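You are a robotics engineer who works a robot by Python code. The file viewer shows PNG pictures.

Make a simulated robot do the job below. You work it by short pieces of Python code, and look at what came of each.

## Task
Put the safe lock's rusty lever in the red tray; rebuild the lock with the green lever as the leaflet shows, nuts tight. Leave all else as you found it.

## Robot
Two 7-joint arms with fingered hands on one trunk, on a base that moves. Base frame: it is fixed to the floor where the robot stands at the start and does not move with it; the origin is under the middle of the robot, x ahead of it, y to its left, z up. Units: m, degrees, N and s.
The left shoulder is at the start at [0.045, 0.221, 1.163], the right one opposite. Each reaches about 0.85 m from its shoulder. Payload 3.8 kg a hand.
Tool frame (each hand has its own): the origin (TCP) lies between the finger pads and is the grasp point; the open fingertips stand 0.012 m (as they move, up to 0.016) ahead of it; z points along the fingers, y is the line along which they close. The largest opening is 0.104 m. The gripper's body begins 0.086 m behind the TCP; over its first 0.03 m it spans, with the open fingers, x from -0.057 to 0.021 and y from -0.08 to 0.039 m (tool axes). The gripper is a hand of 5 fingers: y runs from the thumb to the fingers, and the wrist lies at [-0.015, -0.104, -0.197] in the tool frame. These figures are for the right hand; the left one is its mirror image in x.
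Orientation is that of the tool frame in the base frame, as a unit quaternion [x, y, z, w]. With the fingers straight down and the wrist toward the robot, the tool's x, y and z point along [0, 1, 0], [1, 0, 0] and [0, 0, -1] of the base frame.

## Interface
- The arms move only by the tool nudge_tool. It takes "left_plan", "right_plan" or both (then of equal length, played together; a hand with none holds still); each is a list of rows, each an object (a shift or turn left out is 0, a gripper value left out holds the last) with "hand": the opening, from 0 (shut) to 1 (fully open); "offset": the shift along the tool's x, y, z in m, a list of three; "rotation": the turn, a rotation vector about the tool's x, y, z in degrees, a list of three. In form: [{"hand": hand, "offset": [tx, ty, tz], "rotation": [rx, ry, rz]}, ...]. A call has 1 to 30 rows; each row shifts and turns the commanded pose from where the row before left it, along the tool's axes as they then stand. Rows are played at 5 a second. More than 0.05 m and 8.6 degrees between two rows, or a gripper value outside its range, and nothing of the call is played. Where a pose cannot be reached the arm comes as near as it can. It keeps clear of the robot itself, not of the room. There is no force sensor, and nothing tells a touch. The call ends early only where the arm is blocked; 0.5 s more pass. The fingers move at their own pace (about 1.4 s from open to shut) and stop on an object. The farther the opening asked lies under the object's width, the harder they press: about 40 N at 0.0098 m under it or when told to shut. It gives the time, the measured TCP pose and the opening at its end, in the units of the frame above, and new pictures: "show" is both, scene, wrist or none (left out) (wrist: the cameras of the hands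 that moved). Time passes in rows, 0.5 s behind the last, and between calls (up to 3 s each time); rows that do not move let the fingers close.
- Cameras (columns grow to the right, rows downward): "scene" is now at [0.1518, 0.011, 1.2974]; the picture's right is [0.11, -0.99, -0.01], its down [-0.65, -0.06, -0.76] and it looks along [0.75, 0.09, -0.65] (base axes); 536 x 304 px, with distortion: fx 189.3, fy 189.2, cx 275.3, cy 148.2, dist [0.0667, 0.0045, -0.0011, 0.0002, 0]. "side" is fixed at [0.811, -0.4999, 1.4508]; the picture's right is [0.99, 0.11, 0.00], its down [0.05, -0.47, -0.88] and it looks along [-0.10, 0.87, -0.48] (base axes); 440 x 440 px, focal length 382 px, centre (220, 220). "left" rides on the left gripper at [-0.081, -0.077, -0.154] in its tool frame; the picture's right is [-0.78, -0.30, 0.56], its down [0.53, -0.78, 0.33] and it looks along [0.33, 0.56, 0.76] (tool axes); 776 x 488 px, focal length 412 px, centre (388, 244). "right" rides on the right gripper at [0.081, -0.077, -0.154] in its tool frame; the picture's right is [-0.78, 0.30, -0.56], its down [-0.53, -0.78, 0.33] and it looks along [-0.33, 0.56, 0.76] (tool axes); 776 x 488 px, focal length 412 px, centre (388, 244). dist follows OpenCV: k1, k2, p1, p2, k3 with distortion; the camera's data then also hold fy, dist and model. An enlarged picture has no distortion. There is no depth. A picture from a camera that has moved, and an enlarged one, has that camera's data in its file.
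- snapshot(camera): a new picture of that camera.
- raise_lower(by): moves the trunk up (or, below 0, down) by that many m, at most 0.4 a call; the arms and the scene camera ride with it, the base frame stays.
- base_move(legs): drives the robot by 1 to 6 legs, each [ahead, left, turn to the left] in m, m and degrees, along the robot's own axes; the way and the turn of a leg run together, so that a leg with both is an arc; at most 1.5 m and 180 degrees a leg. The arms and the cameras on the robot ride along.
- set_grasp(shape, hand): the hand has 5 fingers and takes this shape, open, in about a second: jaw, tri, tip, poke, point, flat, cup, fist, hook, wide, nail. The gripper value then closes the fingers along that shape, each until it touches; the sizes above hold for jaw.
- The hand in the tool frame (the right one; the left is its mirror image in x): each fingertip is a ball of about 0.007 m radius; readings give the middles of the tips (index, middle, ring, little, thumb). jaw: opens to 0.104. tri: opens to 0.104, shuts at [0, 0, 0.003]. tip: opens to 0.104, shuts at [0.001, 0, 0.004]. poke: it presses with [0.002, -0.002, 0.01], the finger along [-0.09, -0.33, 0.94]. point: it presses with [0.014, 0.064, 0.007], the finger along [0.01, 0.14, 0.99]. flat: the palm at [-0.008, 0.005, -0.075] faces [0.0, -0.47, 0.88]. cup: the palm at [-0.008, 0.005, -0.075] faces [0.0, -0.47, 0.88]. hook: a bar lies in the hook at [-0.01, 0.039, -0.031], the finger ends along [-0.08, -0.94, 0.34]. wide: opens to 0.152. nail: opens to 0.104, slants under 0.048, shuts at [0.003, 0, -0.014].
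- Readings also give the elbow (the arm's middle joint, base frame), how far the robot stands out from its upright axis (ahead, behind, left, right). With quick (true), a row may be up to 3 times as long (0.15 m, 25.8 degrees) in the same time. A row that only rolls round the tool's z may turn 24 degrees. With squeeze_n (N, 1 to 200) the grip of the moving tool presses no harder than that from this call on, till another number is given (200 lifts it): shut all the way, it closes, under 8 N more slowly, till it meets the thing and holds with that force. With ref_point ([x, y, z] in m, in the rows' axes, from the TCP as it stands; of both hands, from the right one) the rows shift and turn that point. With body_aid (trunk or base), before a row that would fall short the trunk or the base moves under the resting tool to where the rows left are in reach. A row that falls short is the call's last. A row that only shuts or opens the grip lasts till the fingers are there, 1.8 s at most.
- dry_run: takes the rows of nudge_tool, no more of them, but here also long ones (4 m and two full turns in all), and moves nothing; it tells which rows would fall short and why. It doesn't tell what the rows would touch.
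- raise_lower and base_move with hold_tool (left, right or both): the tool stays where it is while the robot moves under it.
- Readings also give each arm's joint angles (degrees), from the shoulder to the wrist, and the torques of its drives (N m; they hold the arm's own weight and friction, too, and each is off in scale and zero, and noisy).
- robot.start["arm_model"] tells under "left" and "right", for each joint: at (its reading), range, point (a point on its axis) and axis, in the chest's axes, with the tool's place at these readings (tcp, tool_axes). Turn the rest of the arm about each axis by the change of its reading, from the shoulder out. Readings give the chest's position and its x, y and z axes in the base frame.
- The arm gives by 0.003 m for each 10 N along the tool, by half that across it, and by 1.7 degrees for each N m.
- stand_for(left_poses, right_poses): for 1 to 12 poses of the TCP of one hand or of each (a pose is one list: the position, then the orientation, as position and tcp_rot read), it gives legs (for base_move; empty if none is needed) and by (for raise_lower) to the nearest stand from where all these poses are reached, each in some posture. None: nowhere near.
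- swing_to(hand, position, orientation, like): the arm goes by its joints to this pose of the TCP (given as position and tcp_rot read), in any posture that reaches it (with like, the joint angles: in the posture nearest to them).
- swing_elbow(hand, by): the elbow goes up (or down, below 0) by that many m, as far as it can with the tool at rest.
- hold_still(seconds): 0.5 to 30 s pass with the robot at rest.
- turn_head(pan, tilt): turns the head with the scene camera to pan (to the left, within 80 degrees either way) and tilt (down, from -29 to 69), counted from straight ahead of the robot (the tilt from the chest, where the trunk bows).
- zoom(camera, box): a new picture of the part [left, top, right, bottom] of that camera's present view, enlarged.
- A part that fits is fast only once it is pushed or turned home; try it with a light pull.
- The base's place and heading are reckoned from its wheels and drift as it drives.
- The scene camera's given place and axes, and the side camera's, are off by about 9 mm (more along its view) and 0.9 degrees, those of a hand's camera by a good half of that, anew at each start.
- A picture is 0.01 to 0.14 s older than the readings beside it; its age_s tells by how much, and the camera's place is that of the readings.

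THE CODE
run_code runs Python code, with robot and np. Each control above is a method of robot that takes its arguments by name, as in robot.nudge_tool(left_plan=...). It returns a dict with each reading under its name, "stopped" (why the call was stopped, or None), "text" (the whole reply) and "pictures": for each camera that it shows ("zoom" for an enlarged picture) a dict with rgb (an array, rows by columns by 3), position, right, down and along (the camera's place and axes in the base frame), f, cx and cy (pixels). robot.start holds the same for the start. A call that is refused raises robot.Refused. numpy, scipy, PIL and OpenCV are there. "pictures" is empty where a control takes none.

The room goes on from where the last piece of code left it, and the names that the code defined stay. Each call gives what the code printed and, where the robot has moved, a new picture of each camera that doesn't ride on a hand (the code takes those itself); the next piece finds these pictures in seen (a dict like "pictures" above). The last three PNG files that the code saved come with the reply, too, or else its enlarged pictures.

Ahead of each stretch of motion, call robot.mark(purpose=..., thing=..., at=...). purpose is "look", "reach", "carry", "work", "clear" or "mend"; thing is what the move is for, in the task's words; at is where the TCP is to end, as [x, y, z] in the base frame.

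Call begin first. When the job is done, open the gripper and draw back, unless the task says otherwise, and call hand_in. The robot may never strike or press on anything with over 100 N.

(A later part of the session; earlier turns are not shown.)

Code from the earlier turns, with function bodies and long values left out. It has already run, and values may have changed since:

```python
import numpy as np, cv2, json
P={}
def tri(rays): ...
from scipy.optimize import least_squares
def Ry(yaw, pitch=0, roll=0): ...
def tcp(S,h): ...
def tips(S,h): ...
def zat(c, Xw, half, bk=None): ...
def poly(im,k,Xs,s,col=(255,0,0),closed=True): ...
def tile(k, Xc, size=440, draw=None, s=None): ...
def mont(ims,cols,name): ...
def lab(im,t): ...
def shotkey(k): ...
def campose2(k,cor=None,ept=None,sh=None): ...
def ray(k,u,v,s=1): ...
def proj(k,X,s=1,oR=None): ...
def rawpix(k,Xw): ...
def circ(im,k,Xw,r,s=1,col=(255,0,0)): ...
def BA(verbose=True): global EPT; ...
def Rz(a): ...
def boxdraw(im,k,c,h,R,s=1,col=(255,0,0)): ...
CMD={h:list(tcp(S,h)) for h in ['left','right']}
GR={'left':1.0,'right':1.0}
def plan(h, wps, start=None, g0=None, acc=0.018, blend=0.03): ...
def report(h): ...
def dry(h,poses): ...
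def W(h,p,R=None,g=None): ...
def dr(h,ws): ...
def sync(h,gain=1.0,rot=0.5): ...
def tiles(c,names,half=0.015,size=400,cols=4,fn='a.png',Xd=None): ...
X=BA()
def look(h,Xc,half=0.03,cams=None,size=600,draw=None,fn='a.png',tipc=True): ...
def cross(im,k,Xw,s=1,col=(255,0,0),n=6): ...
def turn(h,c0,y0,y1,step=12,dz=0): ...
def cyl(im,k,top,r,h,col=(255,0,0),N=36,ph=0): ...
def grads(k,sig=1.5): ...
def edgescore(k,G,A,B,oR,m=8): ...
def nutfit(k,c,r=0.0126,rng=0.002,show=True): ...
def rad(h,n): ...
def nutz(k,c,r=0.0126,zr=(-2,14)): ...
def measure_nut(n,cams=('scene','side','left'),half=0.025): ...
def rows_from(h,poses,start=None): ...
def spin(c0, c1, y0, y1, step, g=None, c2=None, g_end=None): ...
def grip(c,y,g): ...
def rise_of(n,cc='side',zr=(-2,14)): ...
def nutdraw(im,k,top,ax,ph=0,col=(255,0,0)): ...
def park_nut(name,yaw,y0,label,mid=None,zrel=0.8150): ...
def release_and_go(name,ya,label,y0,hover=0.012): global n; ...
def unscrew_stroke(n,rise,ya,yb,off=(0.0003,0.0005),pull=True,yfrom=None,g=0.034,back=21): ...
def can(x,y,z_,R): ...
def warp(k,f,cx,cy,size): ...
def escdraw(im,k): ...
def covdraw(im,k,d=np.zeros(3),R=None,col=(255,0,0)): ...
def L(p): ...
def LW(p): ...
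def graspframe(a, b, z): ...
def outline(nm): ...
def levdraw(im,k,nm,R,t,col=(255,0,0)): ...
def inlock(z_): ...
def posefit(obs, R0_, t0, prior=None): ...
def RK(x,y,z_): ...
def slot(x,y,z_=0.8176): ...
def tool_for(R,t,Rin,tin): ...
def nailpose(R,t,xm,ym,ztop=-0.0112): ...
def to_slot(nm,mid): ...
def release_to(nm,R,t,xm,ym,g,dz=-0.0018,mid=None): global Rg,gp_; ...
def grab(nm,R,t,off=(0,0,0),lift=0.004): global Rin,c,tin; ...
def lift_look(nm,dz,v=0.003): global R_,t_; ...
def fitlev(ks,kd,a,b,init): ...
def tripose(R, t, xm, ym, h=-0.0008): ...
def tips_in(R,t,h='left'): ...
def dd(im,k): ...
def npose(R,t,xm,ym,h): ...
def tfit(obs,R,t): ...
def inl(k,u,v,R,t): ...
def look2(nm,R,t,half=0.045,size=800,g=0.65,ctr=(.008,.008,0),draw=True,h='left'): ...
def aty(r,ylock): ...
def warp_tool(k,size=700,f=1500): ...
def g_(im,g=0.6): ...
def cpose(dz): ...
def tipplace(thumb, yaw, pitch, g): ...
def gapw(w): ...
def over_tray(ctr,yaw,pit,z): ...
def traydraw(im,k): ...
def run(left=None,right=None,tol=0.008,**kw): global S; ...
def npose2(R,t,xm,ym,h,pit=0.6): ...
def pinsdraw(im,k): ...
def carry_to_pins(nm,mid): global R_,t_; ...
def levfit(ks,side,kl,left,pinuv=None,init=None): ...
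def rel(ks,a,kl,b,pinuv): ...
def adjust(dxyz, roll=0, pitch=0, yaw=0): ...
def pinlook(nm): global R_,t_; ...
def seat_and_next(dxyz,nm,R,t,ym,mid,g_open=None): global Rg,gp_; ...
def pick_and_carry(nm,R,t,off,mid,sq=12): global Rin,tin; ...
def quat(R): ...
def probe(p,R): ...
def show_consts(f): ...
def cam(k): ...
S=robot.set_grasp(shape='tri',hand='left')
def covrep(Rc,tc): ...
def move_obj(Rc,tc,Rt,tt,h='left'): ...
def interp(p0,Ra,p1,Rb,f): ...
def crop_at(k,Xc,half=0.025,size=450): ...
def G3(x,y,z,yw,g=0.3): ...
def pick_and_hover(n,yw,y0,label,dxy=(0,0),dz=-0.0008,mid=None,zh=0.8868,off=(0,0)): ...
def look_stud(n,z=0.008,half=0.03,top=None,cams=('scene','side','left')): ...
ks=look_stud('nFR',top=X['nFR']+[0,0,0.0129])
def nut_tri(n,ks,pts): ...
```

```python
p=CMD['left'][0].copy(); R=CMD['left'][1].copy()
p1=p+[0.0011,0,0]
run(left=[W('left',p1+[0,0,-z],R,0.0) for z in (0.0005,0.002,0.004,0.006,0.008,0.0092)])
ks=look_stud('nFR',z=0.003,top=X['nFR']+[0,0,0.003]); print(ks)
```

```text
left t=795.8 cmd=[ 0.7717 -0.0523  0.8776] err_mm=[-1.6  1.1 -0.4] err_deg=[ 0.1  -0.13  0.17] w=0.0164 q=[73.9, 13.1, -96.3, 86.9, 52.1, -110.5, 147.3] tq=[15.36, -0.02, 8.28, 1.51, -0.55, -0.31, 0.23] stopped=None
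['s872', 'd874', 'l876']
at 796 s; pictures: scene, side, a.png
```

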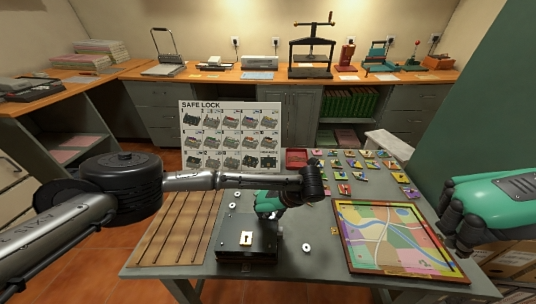

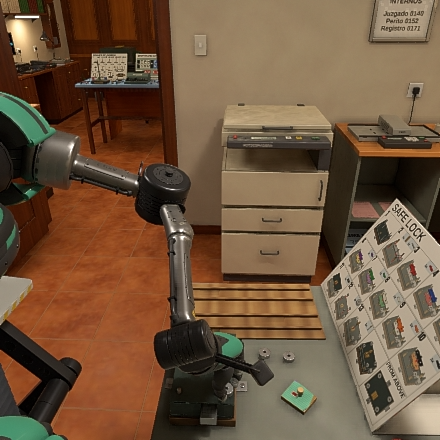

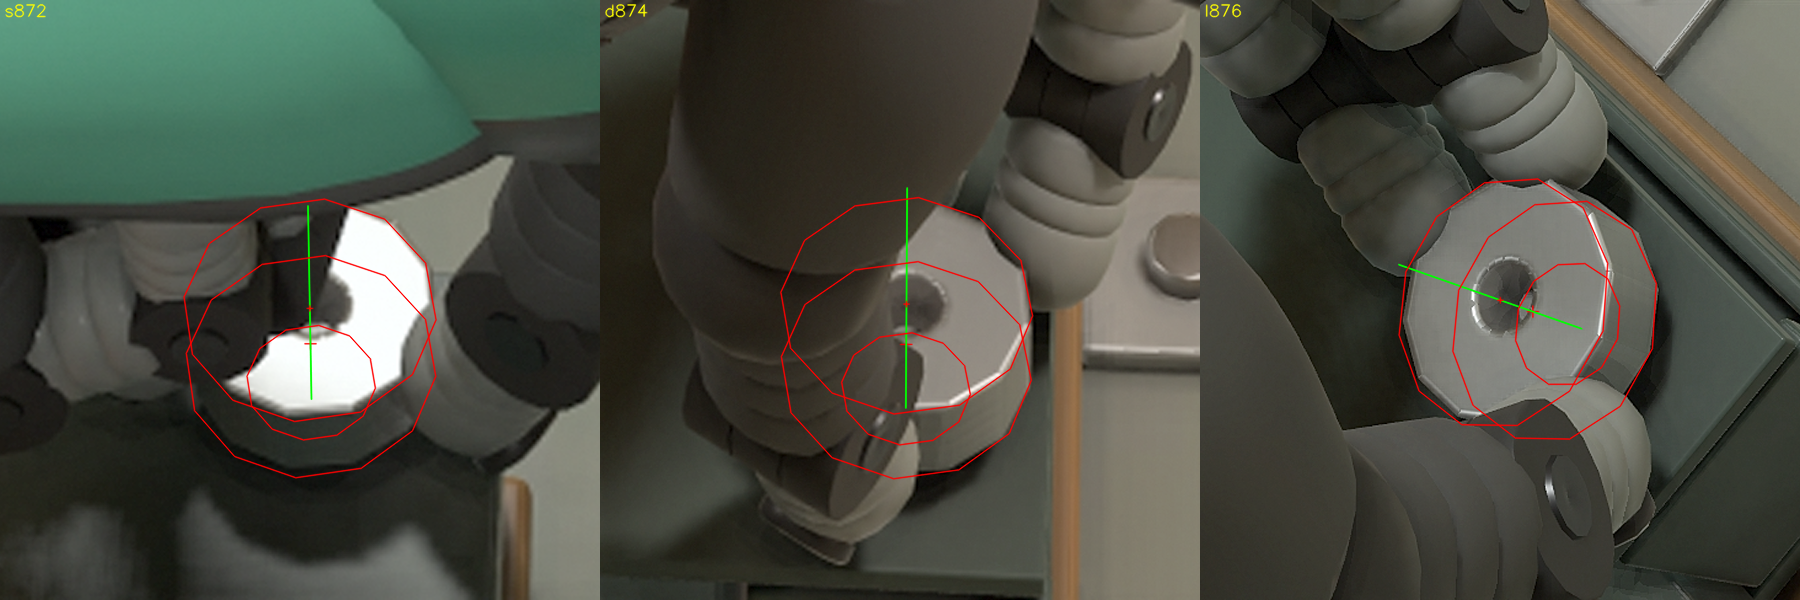

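```python
def cw_rows(n,ya,yb,z0,z1,p_start=None,intool=(0,0),off=(0.0003,0.0003),step=16):
    N=int(np.ceil(abs(yb-ya)/step))+1
    w=np.ones(N); w[0]=w[-1]=0.5; f=np.cumsum(w)/w.sum()
    out=[]
    for i,a in enumerate(f):
        R=Ry(ya+(yb-ya)*a)
        p=np.array([X[n][0]+off[0],X[n][1]+off[1],z0+(z1-z0)*a])-R@np.array([intool[0],intool[1],0])
        if p_start is not None and i<4:
            b=(i+1)/5; p=p_start*(1-b)+p*b
        out.append((p,R,0.0))
    return out
n='nFR'
robot.mark(purpose='work',thing='far-right nut',at=[float(X[n][0]),float(X[n][1]),0.874])
rows=cw_rows(n,72,-217,0.8763,0.8755,p_start=CMD['left'][0].copy(),intool=(-0.001,-0.0003))
run(left=rows+[(rows[-1][0],rows[-1][1],0.034/0.104)],squeeze_n=8)
ks=look_stud('nFR',z=0.003,top=X['nFR']+[0,0,0.0022]); print(ks)
```

```text
left t=802.0 cmd=[ 0.7701 -0.0526  0.8755] err_mm=[ 0.6 -0.3  1.3] err_deg=[-0.1  -0.05  0.34] w=0.0338 q=[85.4, 1.1, -112.5, 54.0, 107.4, -102.8, -164.5] tq=[17.56, 0.28, 6.37, -1.85, 0.18, -0.49, 0.19] stopped=None
['s878', 'd880', 'l882']
at 803 s; pictures: scene, side, a.png
```

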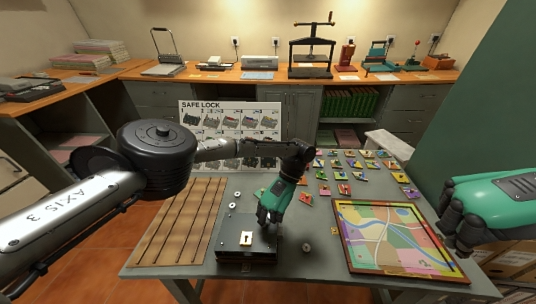

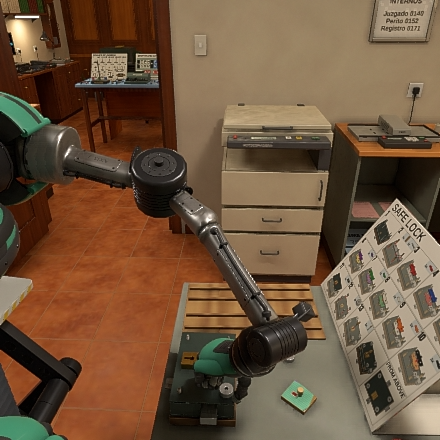

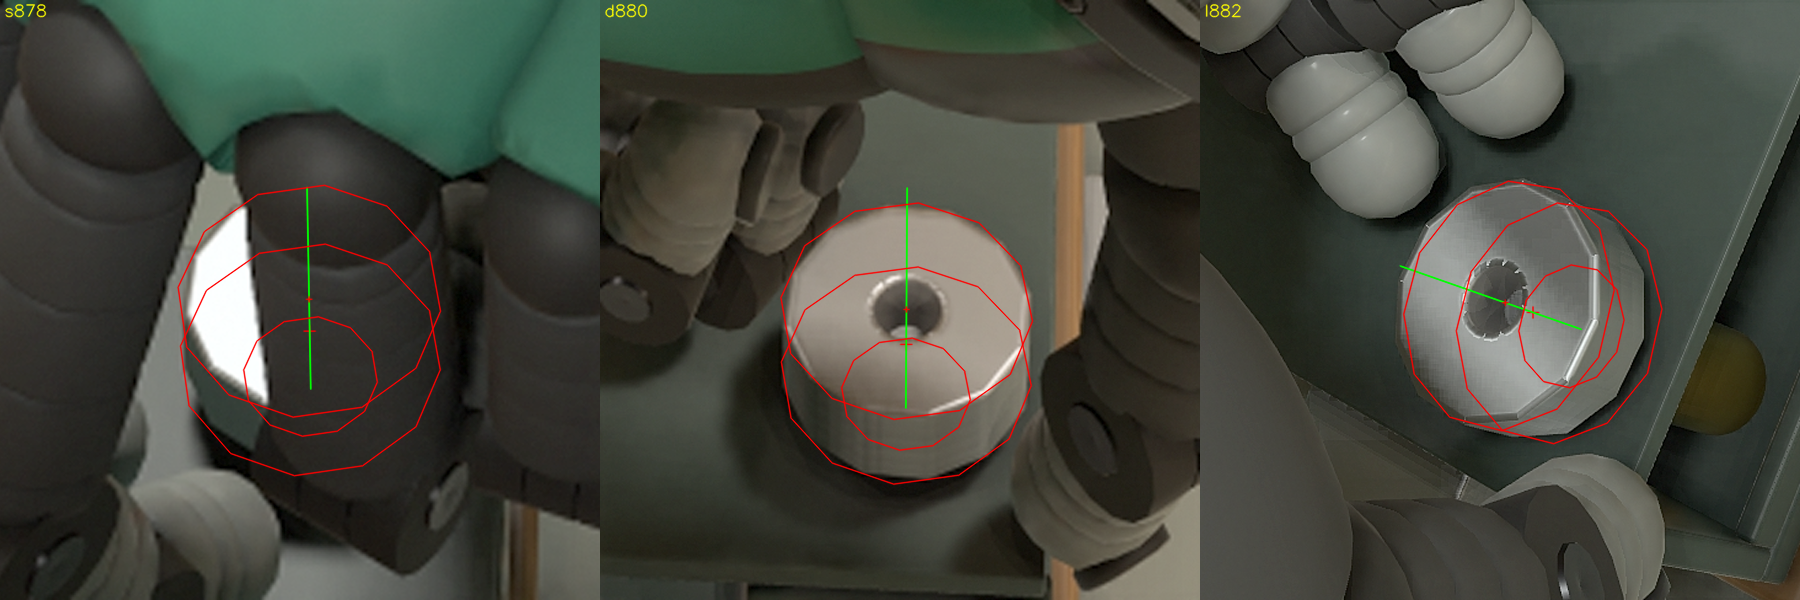

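```python
print(rise_of('nFR'))
def cw_stroke(n,rise,ya,yb,sq=8,step=16,off=(0.0003,0.0003),back=21,opn=True,yfrom=None,push=0.0006):
    z0=0.8739+rise/1000-0.0003
    c=np.array([X[n][0]+off[0],X[n][1]+off[1],z0])
    yf=yb if yfrom is None else yfrom
    rows=spin(None,CMD['left'][0].copy(),yf,ya,back,g=0.034,c2=c,g_end=0.031)
    run(left=rows+[grip(c,ya,0.0)],squeeze_n=sq)
    rad('left',n)
    z1=max(z0-abs(yb-ya)/360*0.001,0.8736)-push*0.5
    rows=cw_rows(n,ya,yb,z0-push,z1,off=off,step=step)
    if opn: rows=rows+[(rows[-1][0],rows[-1][1],0.034/0.104)]
    run(left=rows)
print(spin(None,CMD['left'][0].copy(),-217,72,21,g=0.034,c2=np.array([0.77,-0.05,0.876]),g_end=0.031)[:2], grip([0,0,0],10,0.03))
```

```text
Traceback (most recent call last):
  File "code209", line 1, in <module>
    print(rise_of('nFR'))
          ~~~~~~~^^^^^^^
  File "code35", line 3, in rise_of
    k=zat(cc,n+[0,0,.003],0.025); tile(k,n,500); x,sc,im=nutz(k,n,zr=zr); return x,sc,im
             ~^~~~~~~~~~~
TypeError: can only concatenate str (not "list") to str
at 803 s; pictures: none, as the robot has not moved
```

```python
print(rise_of(X['nFR'])[:2])
def cw_stroke(n,rise,ya,yb,sq=8,step=16,off=(0.0003,0.0003),back=21,opn=True,yfrom=None,push=0.0006):
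    z0=0.8739+rise/1000-0.0003
    c=np.array([X[n][0]+off[0],X[n][1]+off[1],z0])
    yf=yb if yfrom is None else yfrom
    rows=spin(None,CMD['left'][0].copy(),yf,ya,back,g=0.034,c2=c,g_end=0.031)
    run(left=rows+[grip(c,ya,0.0)],squeeze_n=sq)
    rad('left',X[n]+[0,0,rise/1000])
    z1=max(z0-abs(yb-ya)/360*0.001,0.8736)-push*0.5
    rows=cw_rows(n,ya,yb,z0-push,z1,off=off,step=step)
    if opn: rows=rows+[(rows[-1][0],rows[-1][1],0.034/0.104)]
    run(left=rows)
rr=spin(None,CMD['left'][0].copy(),-217,72,21,g=0.034,c2=np.array([0.77,-0.05,0.876]),g_end=0.031)
for r in rr: print(np.round(r[0],4),round(np.degrees(np.arctan2(r[1][1,1],r[1][0,1])),1),r[2])
print(grip([0,0,0],10,0.03))
```

```text
(array([ 1.6589, 16.3378,  0.1704,  0.2938]), np.float64(0.37152124256353847))
[ 0.7701 -0.0526  0.8755] 151.0 0.326923076923077
[ 0.7701 -0.0526  0.8755] 172.0 0.326923076923077
[ 0.7701 -0.0526  0.8755] -167.0 0.326923076923077
[ 0.7701 -0.0526  0.8755] -146.0 0.326923076923077
[ 0.7701 -0.0526  0.8755] -125.0 0.326923076923077
[ 0.7701 -0.0526  0.8755] -104.0 0.326923076923077
[ 0.7701 -0.0526  0.8755] -83.0 0.326923076923077
[ 0.7701 -0.0526  0.8755] -62.0 0.326923076923077
[ 0.7701 -0.0526  0.8755] -41.0 0.326923076923077
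[ 0.7701 -0.0526  0.8755] -20.0 0.326923076923077
[ 0.7701 -0.0526  0.8755] 1.0 0.326923076923077
[ 0.7701 -0.0526  0.8755] 22.0 0.326923076923077
[ 0.7701 -0.0526  0.8755] 43.0 0.326923076923077
[ 0.7701 -0.0526  0.8755] 64.0 0.326923076923077
[ 0.77  -0.05   0.876] 72.0 0.2980769230769231
[(array([0., 0., 0.]), array([[-0.1736,  0.9848,  0.    ],
       [ 0.9848,  0.1736,  0.    ],
       [ 0.    ,  0.    , -1.    ]]), 0.2884615384615385)]
at 805 s; pictures: 1351_zoom.png
```

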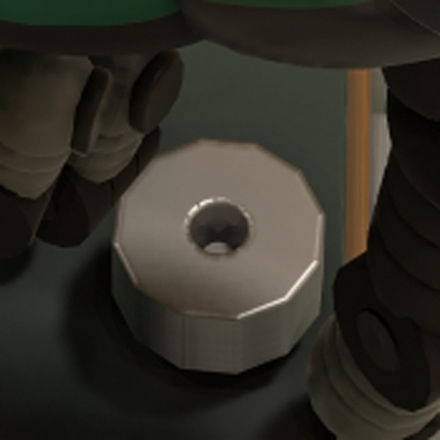

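```python
def cw_stroke(n,rise,ya,yb,sq=8,step=16,off=(0.0003,0.0003),back=21,opn=True,yfrom=None,push=0.0004):
    z0=0.8739+rise/1000-0.0003
    c=np.array([X[n][0]+off[0],X[n][1]+off[1],z0])
    yf=yb if yfrom is None else yfrom
    rows=spin(None,CMD['left'][0].copy(),yf,ya,back,g=0.034,c2=c,g_end=0.031)
    run(left=rows+grip(c,ya,0.0),squeeze_n=sq)
    rad('left',X[n]+[0,0,rise/1000])
    z1=max(z0-abs(yb-ya)/360*0.001,0.8736)-push
    rows=cw_rows(n,ya,yb,z0-push,z1,off=off,step=step)
    if opn: rows=rows+[(rows[-1][0],rows[-1][1],0.034/0.104)]
    run(left=rows)
cw_stroke('nFR',2.2,72,-217)
r1=rise_of(X['nFR']); print(r1[:2])
cw_stroke('nFR',1.4,72,-217)
r2=rise_of(X['nFR']); print(r2[:2])
mont([r1[2],r2[2]],2,'a.png')
```

```text
left t=812.5 cmd=[ 0.7709 -0.052   0.8758] err_mm=[-1.   1.  -0.4] err_deg=[-0.04 -0.23  0.17] w=0.0148 q=[68.9, 13.5, -91.0, 86.7, 46.1, -113.3, 144.4] tq=[15.73, -0.06, 8.15, 1.27, -0.91, -0.19, 0.25] stopped=None
radii [16.7 18.1 16.8] z rel top [-5.2 -5.5 -3.4]
left t=818.3 cmd=[ 0.7709 -0.052   0.8746] err_mm=[0.2 0.3 0.4] err_deg=[-0.21 -0.1   0.39] w=0.0336 q=[84.7, 1.1, -111.3, 53.3, 106.1, -103.5, -164.8] tq=[17.41, 0.11, 6.42, -1.68, 0.18, -0.49, 0.18] stopped=None
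(array([1.0399, 2.8568, 0.0477, 0.2809]), np.float64(0.3508649985041429))
left t=824.9 cmd=[ 0.7709 -0.052   0.875 ] err_mm=[-0.2  0.2  0.1] err_deg=[ 0.08 -0.24 -0.06] w=0.0171 q=[69.5, 13.4, -91.6, 86.9, 46.7, -113.1, 144.8] tq=[16.92, -0.56, 9.14, 2.03, -0.92, -0.59, 0.22] stopped=None
radii [17.4 18.  16.2] z rel top [-4.6 -4.1 -3.5]
left t=831.4 cmd=[ 0.7709 -0.052   0.8738] err_mm=[ 0.5 -0.2  1.6] err_deg=[ 0.05 -0.1  -0.02] w=0.0328 q=[84.5, 1.3, -111.1, 53.7, 105.6, -103.5, -164.8] tq=[17.39, 0.53, 6.26, -1.36, 0.1, -0.46, 0.21] stopped=None
(array([ 0.2796, 17.9231,  0.0874,  0.2273]), np.float64(0.3798630189648914))
at 832 s; pictures: scene, side, a.png
```

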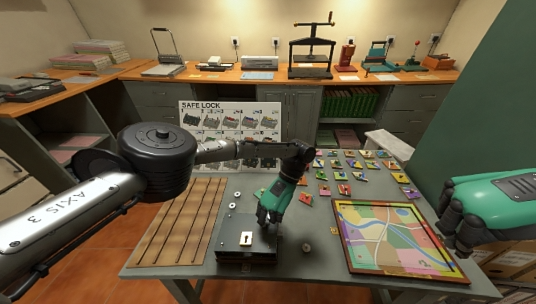

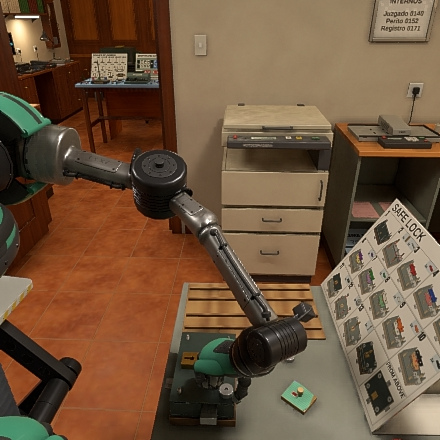

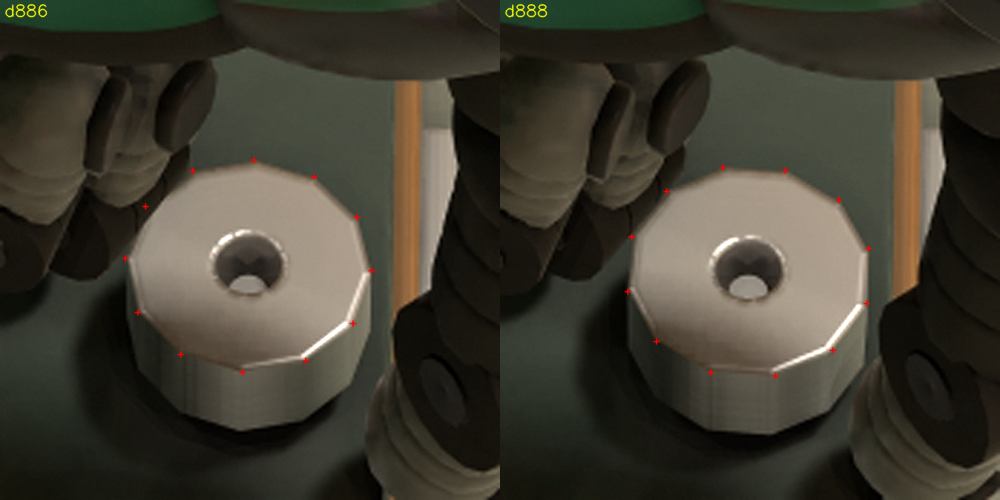

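```python
cw_stroke('nFR',0.5,72,-170,sq=13,opn=False,step=14)
rad('left',X['nFR'])
r1=rise_of(X['nFR'],zr=(-1,2)); print(r1[:2])
r2=rise_of(X['nFR'],cc='left',zr=(-2,3)); print(r2[:2])
mont([r1[2],r2[2]],2,'a.png')
```

```text
Traceback (most recent call last):
  File "code212", line 1, in <module>
    cw_stroke('nFR',0.5,72,-170,sq=13,opn=False,step=14)
    ~~~~~~~~~^^^^^^^^^^^^^^^^^^^^^^^^^^^^^^^^^^^^^^^^^^^
  File "code211", line 6, in cw_stroke
    run(left=rows+grip(c,ya,0.0),squeeze_n=sq)
    ~~~^^^^^^^^^^^^^^^^^^^^^^^^^^^^^^^^^^^^^^^
  File "code163", line 10, in run
    _run0(**{h:pl[h][i:i+sz] for h in pl},**kw)
    ~~~~~^^^^^^^^^^^^^^^^^^^^^^^^^^^^^^^^^^^^^^
  File "code38", line 10, in run
    S=robot.nudge_tool(**args,**kw)
Refused: row 1 steps farther than a row can; nothing moved
at 834 s; pictures: scene, side
```

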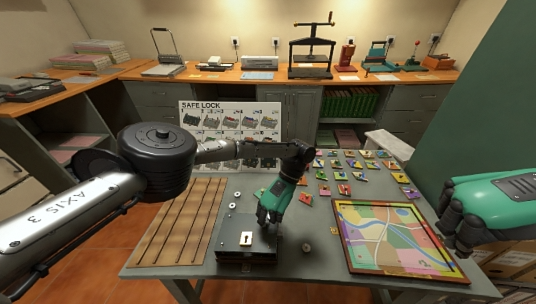

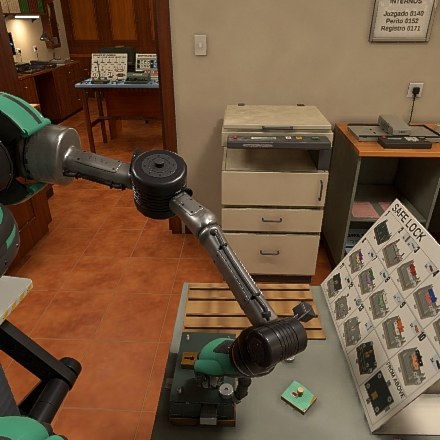

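```python
def yaw_of(R): return np.degrees(np.arctan2(R[1,1],R[0,1]))
print(CMD['left'][0],yaw_of(CMD['left'][1]),yaw_of(tcp(S,'left')[1]),GR)
assert abs(yaw_of(CMD['left'][1])-143)<1
cw_stroke('nFR',0.5,72,-170,sq=13,opn=False,step=14,yfrom=-217)
rad('left',X['nFR'])
r1=rise_of(X['nFR'],zr=(-1,2)); print(r1[:2])
r2=rise_of(X['nFR'],cc='left',zr=(-2,3)); print(r2[:2])
mont([r1[2],r2[2]],2,'a.png')
```

```text
[ 0.7709 -0.052   0.8738] 143.0 142.97631131621685 {'left': 0.326923076923077, 'right': np.float64(0.0)}
left t=840.6 cmd=[ 0.7709 -0.052   0.8741] err_mm=[-1.3  0.1  1.5] err_deg=[-0.23  0.04 -0.06] w=0.0152 q=[69.4, 13.4, -91.6, 86.7, 46.8, -112.8, 144.6] tq=[15.07, -0.69, 8.0, 1.85, -0.46, -0.51, 0.2] stopped=None
radii [16.7 17.5 17.1] z rel top [-3.7 -2.9 -1.7]
left t=845.1 cmd=[ 0.7709 -0.052   0.8732] err_mm=[-1.4  0.3  1.9] err_deg=[-0.07 -0.09  0.23] w=0.0139 q=[82.3, 10.9, -105.3, 54.1, 121.1, -92.9, -129.9] tq=[18.28, 0.45, 7.51, -0.5, 0.69, -0.39, 0.18] stopped=None
radii [18.1 17.2 16.1] z rel top [-3.3 -2.8 -1.7]
(array([ 0.0208,  8.7602,  0.1286, -0.0264]), np.float64(0.1991651726126327))
(array([-0.6382, 17.5923,  0.0232,  0.0972]), np.float64(0.2248967690562679))
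at 846 s; pictures: scene, side, a.png
```

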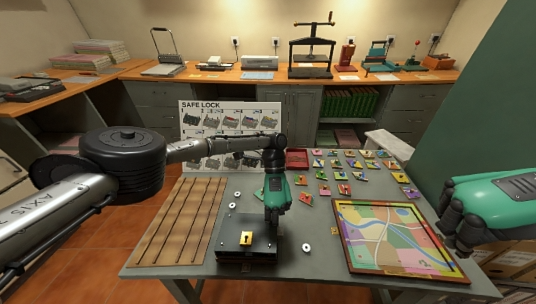

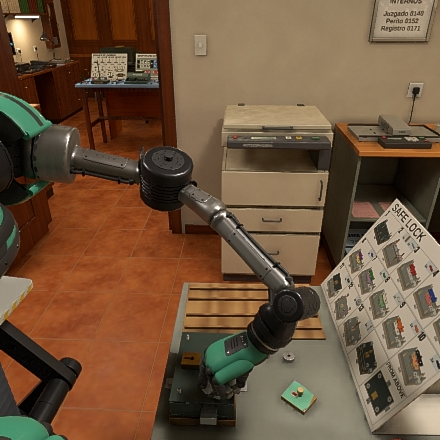

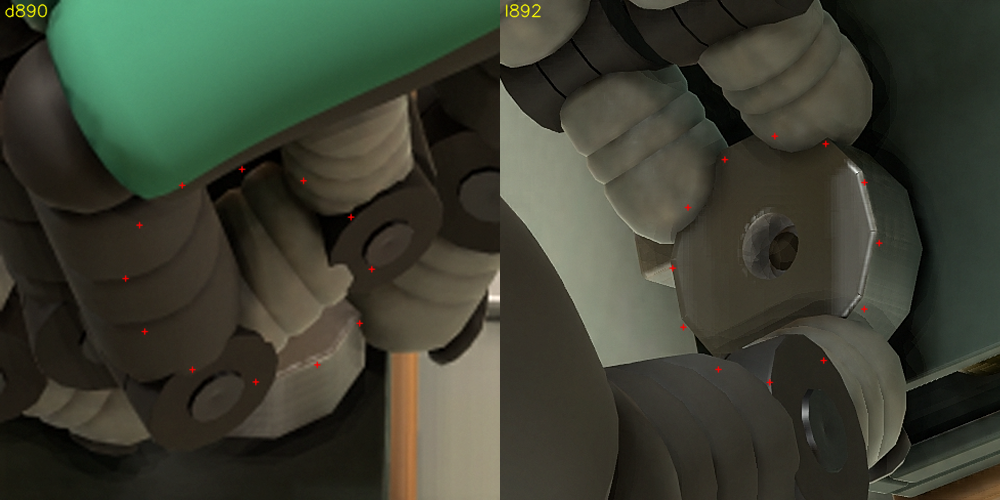

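```python
def phase_left(n):
    k=zat('left',X[n],0.025); tile(k,None,500); x,sc,im=nutz(k,X[n],zr=(-2,3)); return x,sc,im
def creep(n,ya,yb,z,step=8,sq=None):
    rows=cw_rows(n,ya,yb,CMD['left'][0][2],z,step=step)
    run(left=rows,**({'squeeze_n':sq} if sq else {}))
    rad('left',X[n]); r=phase_left(n); print('yaw',yb,r[:2]); return r[2]
ims=[creep('nFR',-170,-185,0.8724)]
ims.append(creep('nFR',-185,-200,0.8722))
mont(ims,2,'a.png')
```

```text
left t=848.9 cmd=[ 0.7709 -0.052   0.8724] err_mm=[0.1 0.4 1.8] err_deg=[-0.32  0.18  0.22] w=0.0154 q=[82.3, 6.4, -106.2, 50.7, 116.4, -98.7, -141.7] tq=[17.34, -0.19, 6.4, -1.4, 0.39, -0.38, 0.08] stopped=None
radii [16.4 16.  17.4] z rel top [-3.8 -3.3 -2.7]
yaw -185 (array([-1.3245, 19.0992, -0.1768,  0.2652]), np.float64(0.29408390713015314))
left t=851.0 cmd=[ 0.7709 -0.052   0.8722] err_mm=[0.1 0.5 2. ] err_deg=[-0.41 -0.01  0.21] w=0.0156 q=[83.6, 3.1, -109.6, 50.5, 112.7, -101.4, -153.2] tq=[17.86, -0.29, 6.17, -1.27, 0.22, -0.42, 0.09] stopped=None
radii [15.9 15.6 17.2] z rel top [-3.6 -2.1 -2.6]
yaw -200 (array([-1.2216, 18.2975,  0.3961, -0.2141]), np.float64(0.3248557667237273))
at 851 s; pictures: scene, side, a.png
```

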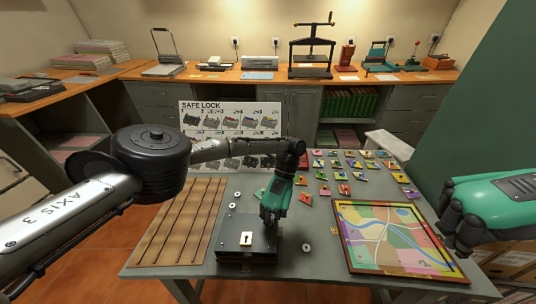

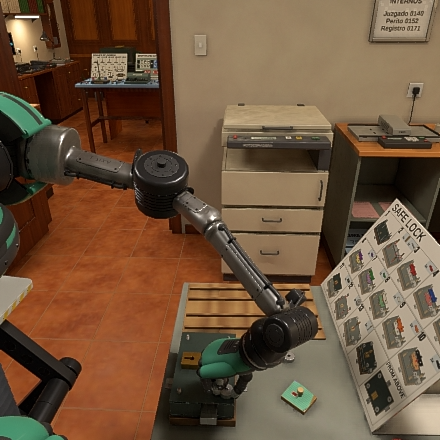

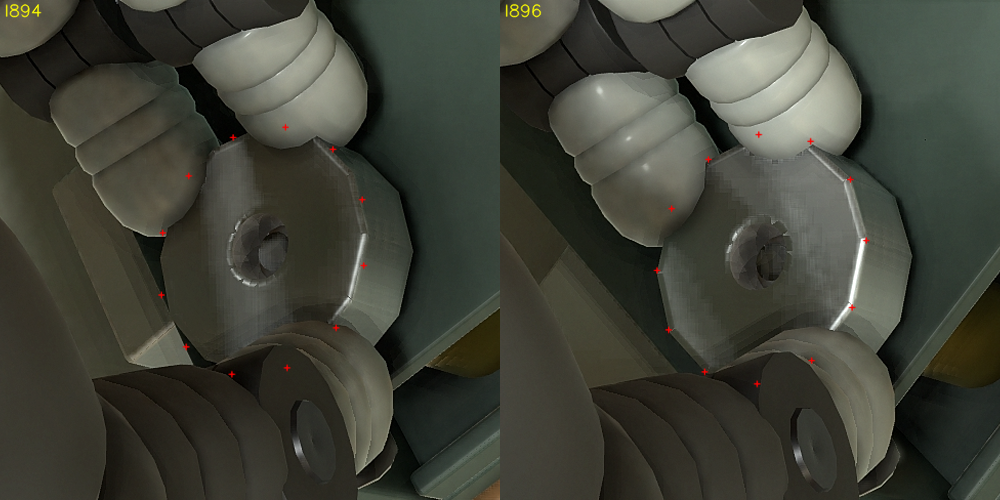

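```python
rows=cw_rows('nFR',-200,-217,0.8722,0.8722,step=8)
run(left=rows+[(rows[-1][0],rows[-1][1],0.034/0.104)])
r1=rise_of(X['nFR'],zr=(-2,2)); print(r1[:2])
r2=phase_left('nFR'); print(r2[:2])
mont([r1[2],r2[2]],2,'a.png')
```

```text
left t=855.4 cmd=[ 0.7709 -0.052   0.8722] err_mm=[-0.4 -0.2  2.2] err_deg=[-0.31 -0.41  0.23] w=0.0335 q=[84.6, 1.4, -111.4, 53.9, 106.0, -102.9, -164.4] tq=[17.43, 0.07, 6.46, -1.59, 0.19, -0.5, 0.18] stopped=None
(array([-0.4846,  6.145 ,  0.0741,  0.3034]), np.float64(0.36128035704231476))
(array([ 0.3588,  4.7895, -0.303 , -0.031 ]), np.float64(0.3803131305031592))
at 857 s; pictures: scene, side, a.png
```

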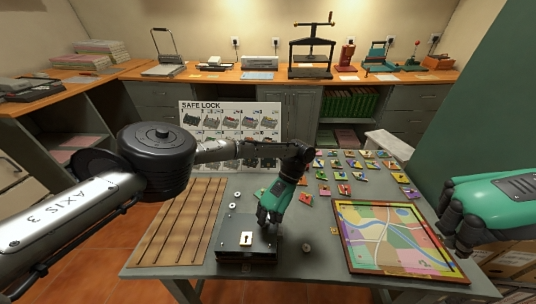

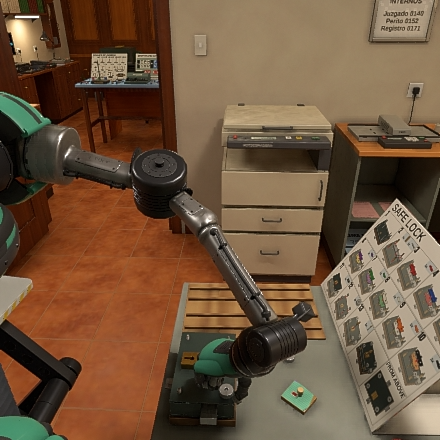

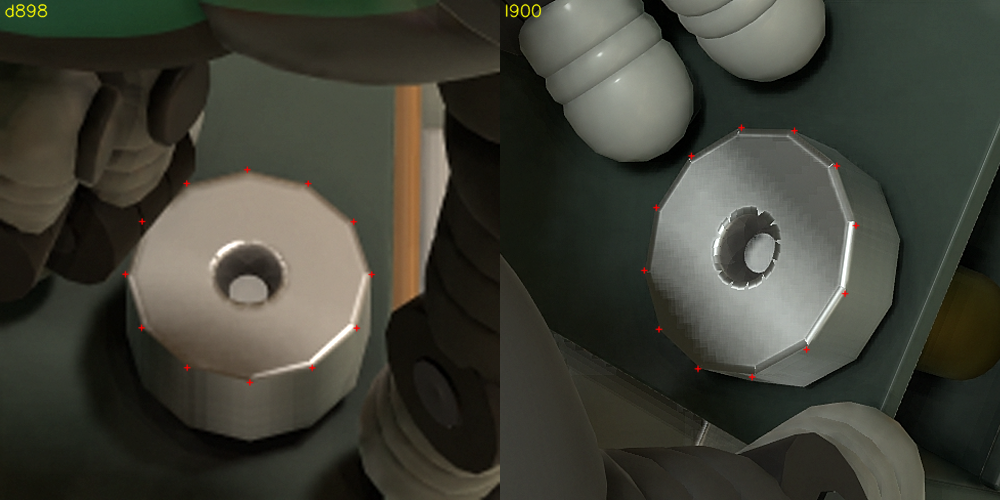

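```python
def eff(x): return x[0]+1.17*x[3]
def tighten(n,ya,yb,yfrom,sq=16,z=0.8722,step=7):
    c=np.array([X[n][0]+0.0003,X[n][1]+0.0003,z])
    rows=spin(None,CMD['left'][0].copy(),yfrom,ya,18,g=0.034,c2=c,g_end=0.031)
    run(left=rows+grip(c,ya,0.0),squeeze_n=sq); rad('left',X[n])
    rows=cw_rows(n,ya,yb,z,z,step=step)
    run(left=rows); rad('left',X[n]); r=phase_left(n); print('gripped',r[:2]); im=r[2]
    run(left=[(rows[-1][0],rows[-1][1],0.034/0.104)])
    r1=rise_of(X[n],zr=(-2,2)); print(r1[:2],'eff',eff(r1[0]))
    r2=phase_left(n); print(r2[:2])
    mont([im,r1[2],r2[2]],3,'a.png')
tighten('nFR',-172,-217,-217)
```

```text
left t=861.2 cmd=[ 0.7709 -0.052   0.8722] err_mm=[0.3 1.  3. ] err_deg=[0.08 0.09 0.28] w=0.0163 q=[81.9, 10.1, -105.1, 53.0, 120.1, -94.0, -131.5] tq=[17.46, -0.48, 7.18, -0.85, 0.82, -0.37, 0.12] stopped=None
radii [17.  17.6 16.1] z rel top [-1.7 -2.8 -1.2]
left t=863.3 cmd=[ 0.7709 -0.052   0.8722] err_mm=[0.6 0.6 2.7] err_deg=[-0.21 -0.1   0.64] w=0.0151 q=[84.9, 1.3, -111.6, 53.6, 106.6, -103.2, -164.5] tq=[16.04, -0.6, 6.28, -1.12, 0.64, -0.61, 0.02] stopped=None
radii [17.5 15.9 17.3] z rel top [-2.1 -1.7 -2.3]
gripped (array([-1.1509,  7.9973, -0.3742,  1.0579]), np.float64(0.22710304723161726))
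left t=865.9 cmd=[ 0.7709 -0.052   0.8722] err_mm=[0.2 1.6 0.4] err_deg=[-0.21 -0.1   0.23] w=0.034 q=[84.9, 1.3, -111.7, 53.8, 106.4, -103.1, -164.7] tq=[17.57, 0.27, 6.4, -1.82, 0.17, -0.49, 0.18] stopped=None
(array([-0.4623,  8.3473,  0.0685,  0.2768]), np.float64(0.35737238549049866)) eff -0.13835748635812062
(array([-1.2215,  9.7776, -0.3081,  0.9823]), np.float64(0.35857024711352253))
at 867 s; pictures: scene, side, a.png
```

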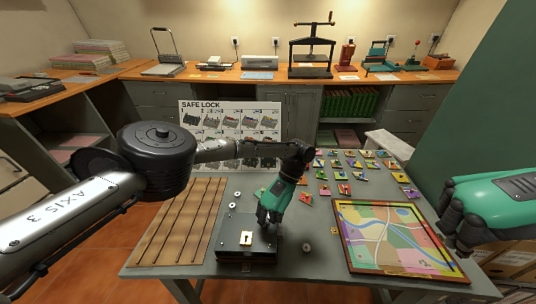

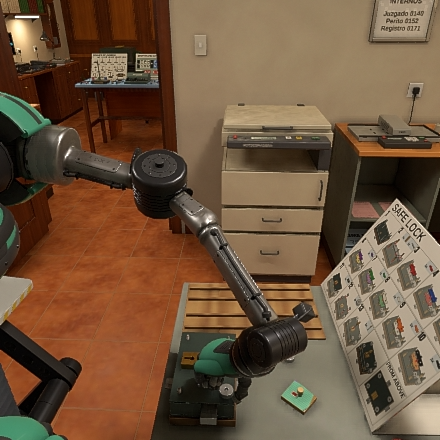

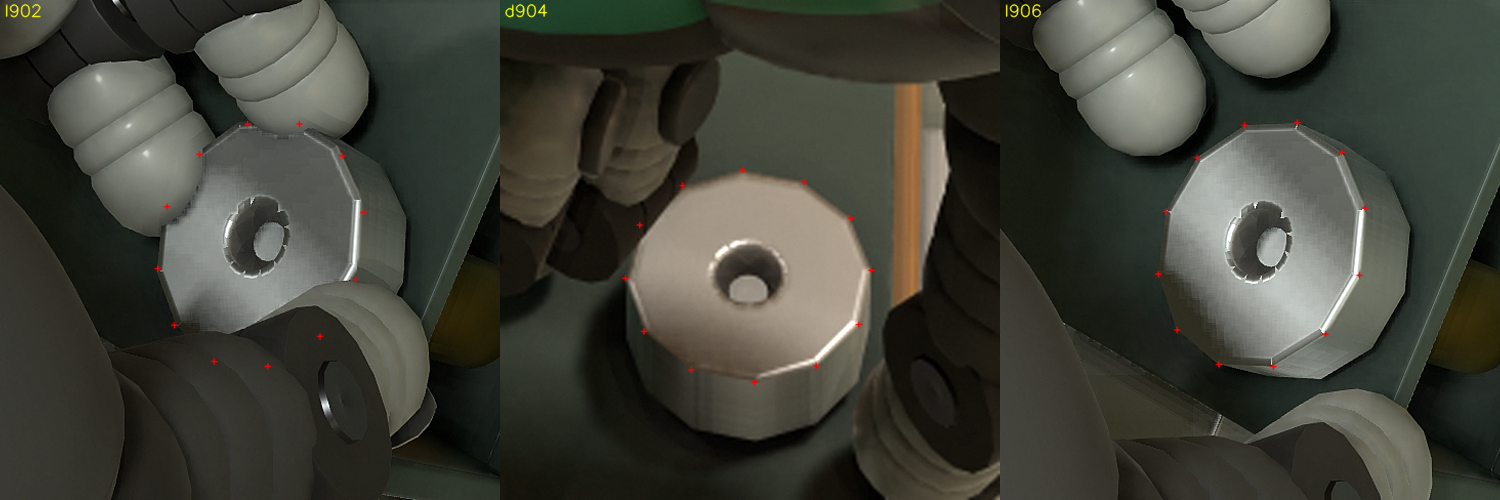

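```python
def gray(k): return cv2.cvtColor(np.asarray(P[k]['rgb']).astype(np.uint8),cv2.COLOR_RGB2GRAY).astype(np.float32)
def reg(ka,kb,mask):
    a=cv2.GaussianBlur(gray(ka),(0,0),2); b=cv2.GaussianBlur(gray(kb),(0,0),2)
    def f(x):
        M=np.array([[1,0,x[0]],[0,1,x[1]]],np.float64)
        from scipy.ndimage import map_coordinates
        yy,xx=np.nonzero(mask)
        bb=map_coordinates(b,[yy+x[1],xx+x[0]],order=3,prefilter=False); aa=map_coordinates(a,[yy,xx],order=3,prefilter=False)
        return aa-(bb*x[2]+x[3])
    s=least_squares(f,[0.01,0.01,1,0],diff_step=None); return s.x
yy,xx=np.mgrid[:500,:500]
def ann(cx,cy,r0,r1,asp=0.86): 
    r=np.hypot(xx-cx,(yy-cy)/asp); return (r>=r0)&(r<=r1)
print('888->898',reg('d888','d898',ann(248,269,24,48)&(yy<275)))
print('898->904',reg('d898','d904',ann(248,273,24,48)&(yy<280)))
print('stud 898->904',reg('d898','d904',ann(248,289,0,20)&(yy<292)))
print('stud 888->898',reg('d888','d898',ann(248,289,0,20)&(yy<292)))
ims=[cv2.resize(np.clip((np.asarray(P[k]['rgb'])[100:400,130:430].astype(float)-60)*2,0,255).astype(np.uint8),None,fx=3,fy=3,interpolation=cv2.INTER_CUBIC) for k in ('l900','l906')]
mont(ims,2,'a.png')
```

```text
888->898 [0.0641 4.3226 0.9784 4.3329]
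898->904 [ 0.0088  0.0105  0.9861 -0.0456]
stud 898->904 [0.0096 0.0115 0.9836 0.1823]
stud 888->898 [ 0.0042  0.0075  1.0116 -0.313 ]
at 867 s; pictures: a.png
```

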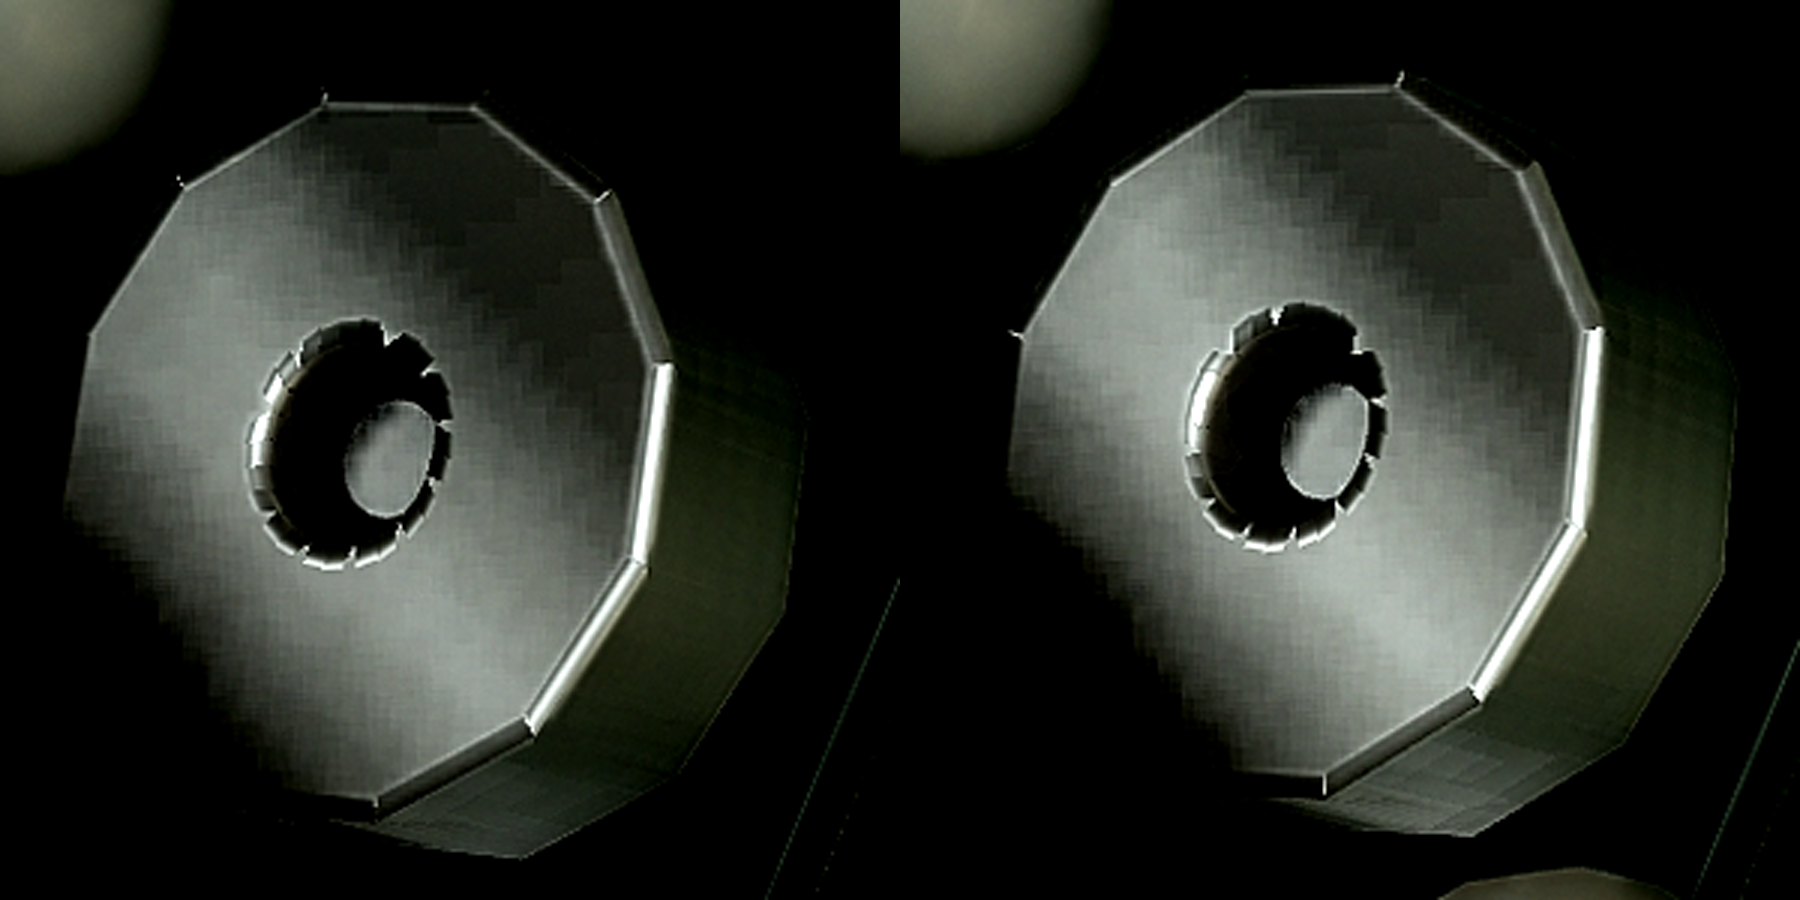

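```python
from scipy.ndimage import map_coordinates
def reg(ka,kb,mask,x0=(0,0)):
    a=cv2.GaussianBlur(gray(ka).astype(np.float64),(0,0),2); b=cv2.GaussianBlur(gray(kb).astype(np.float64),(0,0),2)
    y_,x_=np.nonzero(mask); aa=map_coordinates(a,[y_,x_],order=3,prefilter=False)
    f=lambda x: aa-(map_coordinates(b,[y_+x[1],x_+x[0]],order=3,prefilter=False)*x[2]+x[3])
    return least_squares(f,[x0[0]+0.3,x0[1]+0.3,1,0]).x
print('886->888',reg('d886','d888',ann(248,263,24,48)&(yy<270),(0,4)))
print('888->898',reg('d888','d898',ann(248,269,24,48)&(yy<275),(0,4)))
print('898->904',reg('d898','d904',ann(248,273,24,48)&(yy<280)))
print('stud 898->904',reg('d898','d904',ann(248,289,0,20)&(yy<292)))
c=[]
for k in P:
    if k[0]=='d' and k[1:].isdigit() and int(k[1:])<300:
        p=P[k]; uv=proj(k,X['nFR']); Hh,Ww=p['rgb'].shape[:2]
        if p['f']>2000 and 60<uv[0]<Ww-60 and 60<uv[1]<Hh-60: c.append(k)
print(c)
ims=[]
for k in c[:11]+['d904']:
    im=crop_at(k,X['nFR'],0.02,400); lab(im,k); ims.append(im)
while len(ims)%4: ims.append(ims[-1]*0)
mont(ims,4,'a.png')
```

```text
886->888 [-0.1528  5.3388  0.9294  5.1577]
888->898 [0.1956 4.3533 0.9776 4.4611]
898->904 [-0.0915  0.1897  0.9797  0.9749]
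stud 898->904 [0.0085 0.015  0.9843 0.0988]
['d265', 'd275', 'd279', 'd283', 'd285', 'd287', 'd291']
at 867 s; pictures: a.png
```

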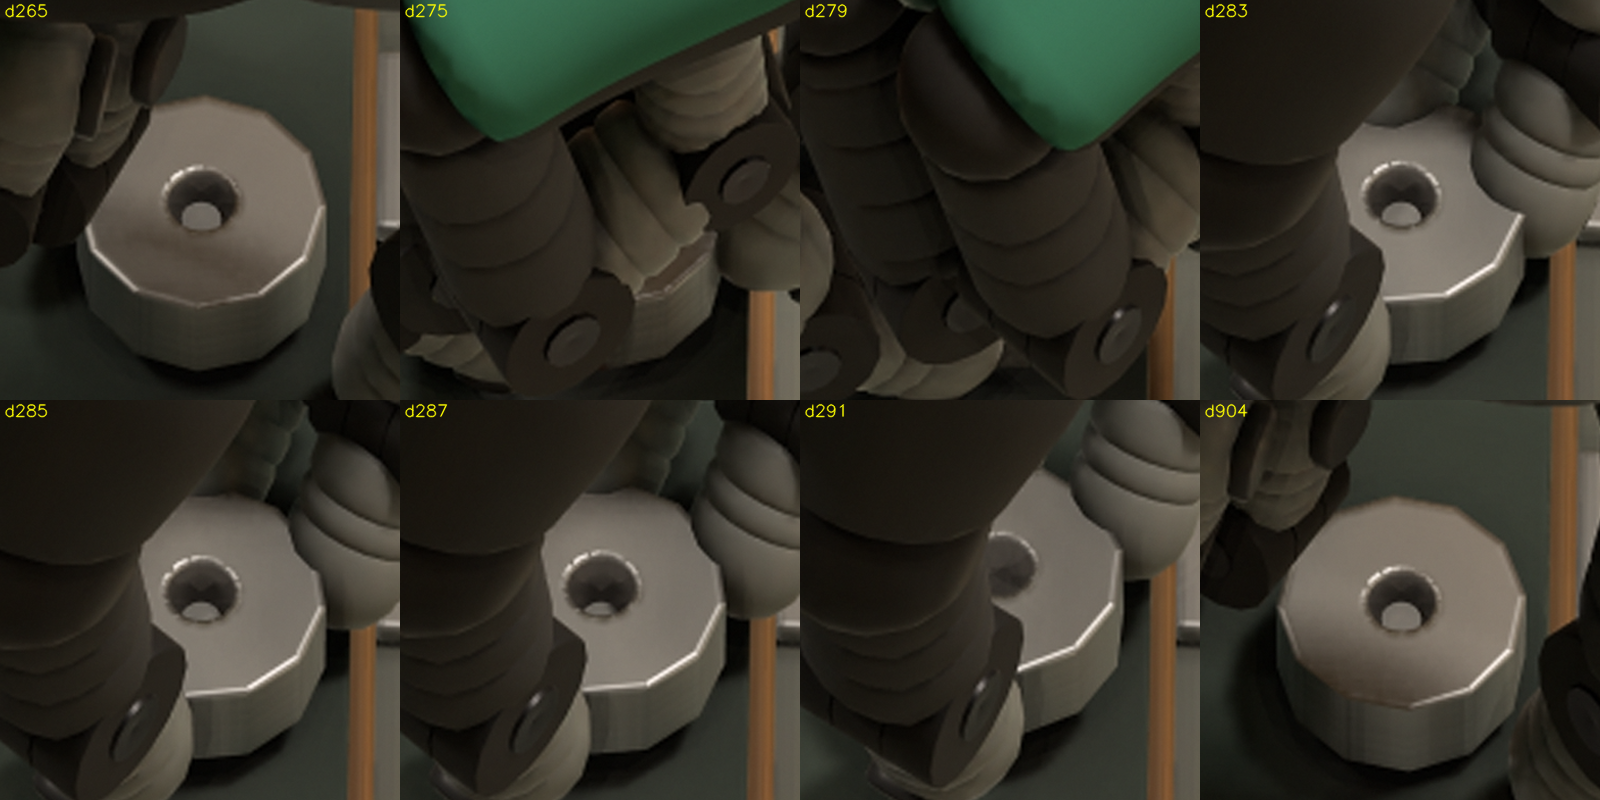

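```python
def rel_height(k,n):
    im=crop_at(k,X[n],0.025,500); P['_t']={'rgb':im}; return im
def cmp_height(ka,kb,n,cy=None):
    P['_a']={'rgb':crop_at(ka,X[n],0.025,500)}; P['_b']={'rgb':crop_at(kb,X[n],0.025,500)}
    r=reg('_a','_b',ann(250,248,24,48)&(yy<256)); s=reg('_a','_b',ann(250,266,0,20)&(yy<268))
    del P['_a'],P['_b']
    print(ka,kb,'rim',np.round(r[:2],2),'stud',np.round(s[:2],2),'lower by mm',round((r[1]-s[1])/6.74,3))
cmp_height('d265','d904','nFR'); cmp_height('d265','d898','nFR'); cmp_height('d265','d888','nFR')
```

```text
d265 d904 rim [-1.09  0.86] stud [-0.04  0.03] lower by mm 0.124
d265 d898 rim [-0.85  0.6 ] stud [-0.05  0.02] lower by mm 0.087
d265 d888 rim [-0.96 -3.86] stud [-0.06  0.09] lower by mm -0.587
at 867 s; pictures: none, as the robot has not moved
```

```python
tighten('nFR',-172,-217,-217,sq=21,z=0.8712)
kl=[k for k in P if k[0]=='l'][-1]; kd=[k for k in P if k[0]=='d'][-1]
cmp_height('d904',kd,'nFR')
ims=[cv2.resize(np.clip((np.asarray(P[k]['rgb'])[100:400,130:430].astype(float)-60)*2,0,255).astype(np.uint8),None,fx=3,fy=3,interpolation=cv2.INTER_CUBIC) for k in ('l906',kl)]
mont(ims,2,'b.png')
```

```text
left t=871.5 cmd=[ 0.7709 -0.052   0.8712] err_mm=[-0.1 -1.   1.5] err_deg=[ 0.17 -0.15  0.35] w=0.0155 q=[81.8, 10.0, -105.2, 53.2, 119.9, -93.7, -131.2] tq=[18.77, 0.38, 7.04, -1.53, 0.24, -0.24, 0.21] stopped=None
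radii [14.9 16.3 18.6] z rel top [-5.4 -5.  -2.6]
left t=873.6 cmd=[ 0.7709 -0.052   0.8712] err_mm=[-0.3 -0.5  1.2] err_deg=[-0.31 -0.67  0.49] w=0.0089 q=[84.8, 1.3, -111.8, 53.9, 106.4, -102.4, -164.5] tq=[16.22, 1.08, 5.29, -2.08, 0.15, -0.94, 0.16] stopped=None
radii [14.6 12.5 13.3] z rel top [-6.5 -6.  -1.8]
gripped (array([ 0.1674, 10.5901, -0.1231,  0.2607]), np.float64(0.19015640841944875))
left t=875.2 cmd=[ 0.7709 -0.052   0.8712] err_mm=[-0.9  0.   1.1] err_deg=[-0.15 -0.2   0.49] w=0.0361 q=[84.6, 1.1, -111.9, 53.3, 106.5, -102.8, -164.7] tq=[17.02, -0.25, 6.31, -1.83, 0.12, -0.42, 0.19] stopped=None
(array([-0.6528,  3.1111,  0.0866,  0.2753]), np.float64(0.36433189174920194)) eff -0.3307073795071475
(array([-0.3944,  2.6476,  0.3555, -0.3505]), np.float64(0.40365791151589453))
d904 d910 rim [0.45 0.69] stud [ 0.   -0.04] lower by mm 0.108
at 876 s; pictures: scene, side, a.png, b.png
```

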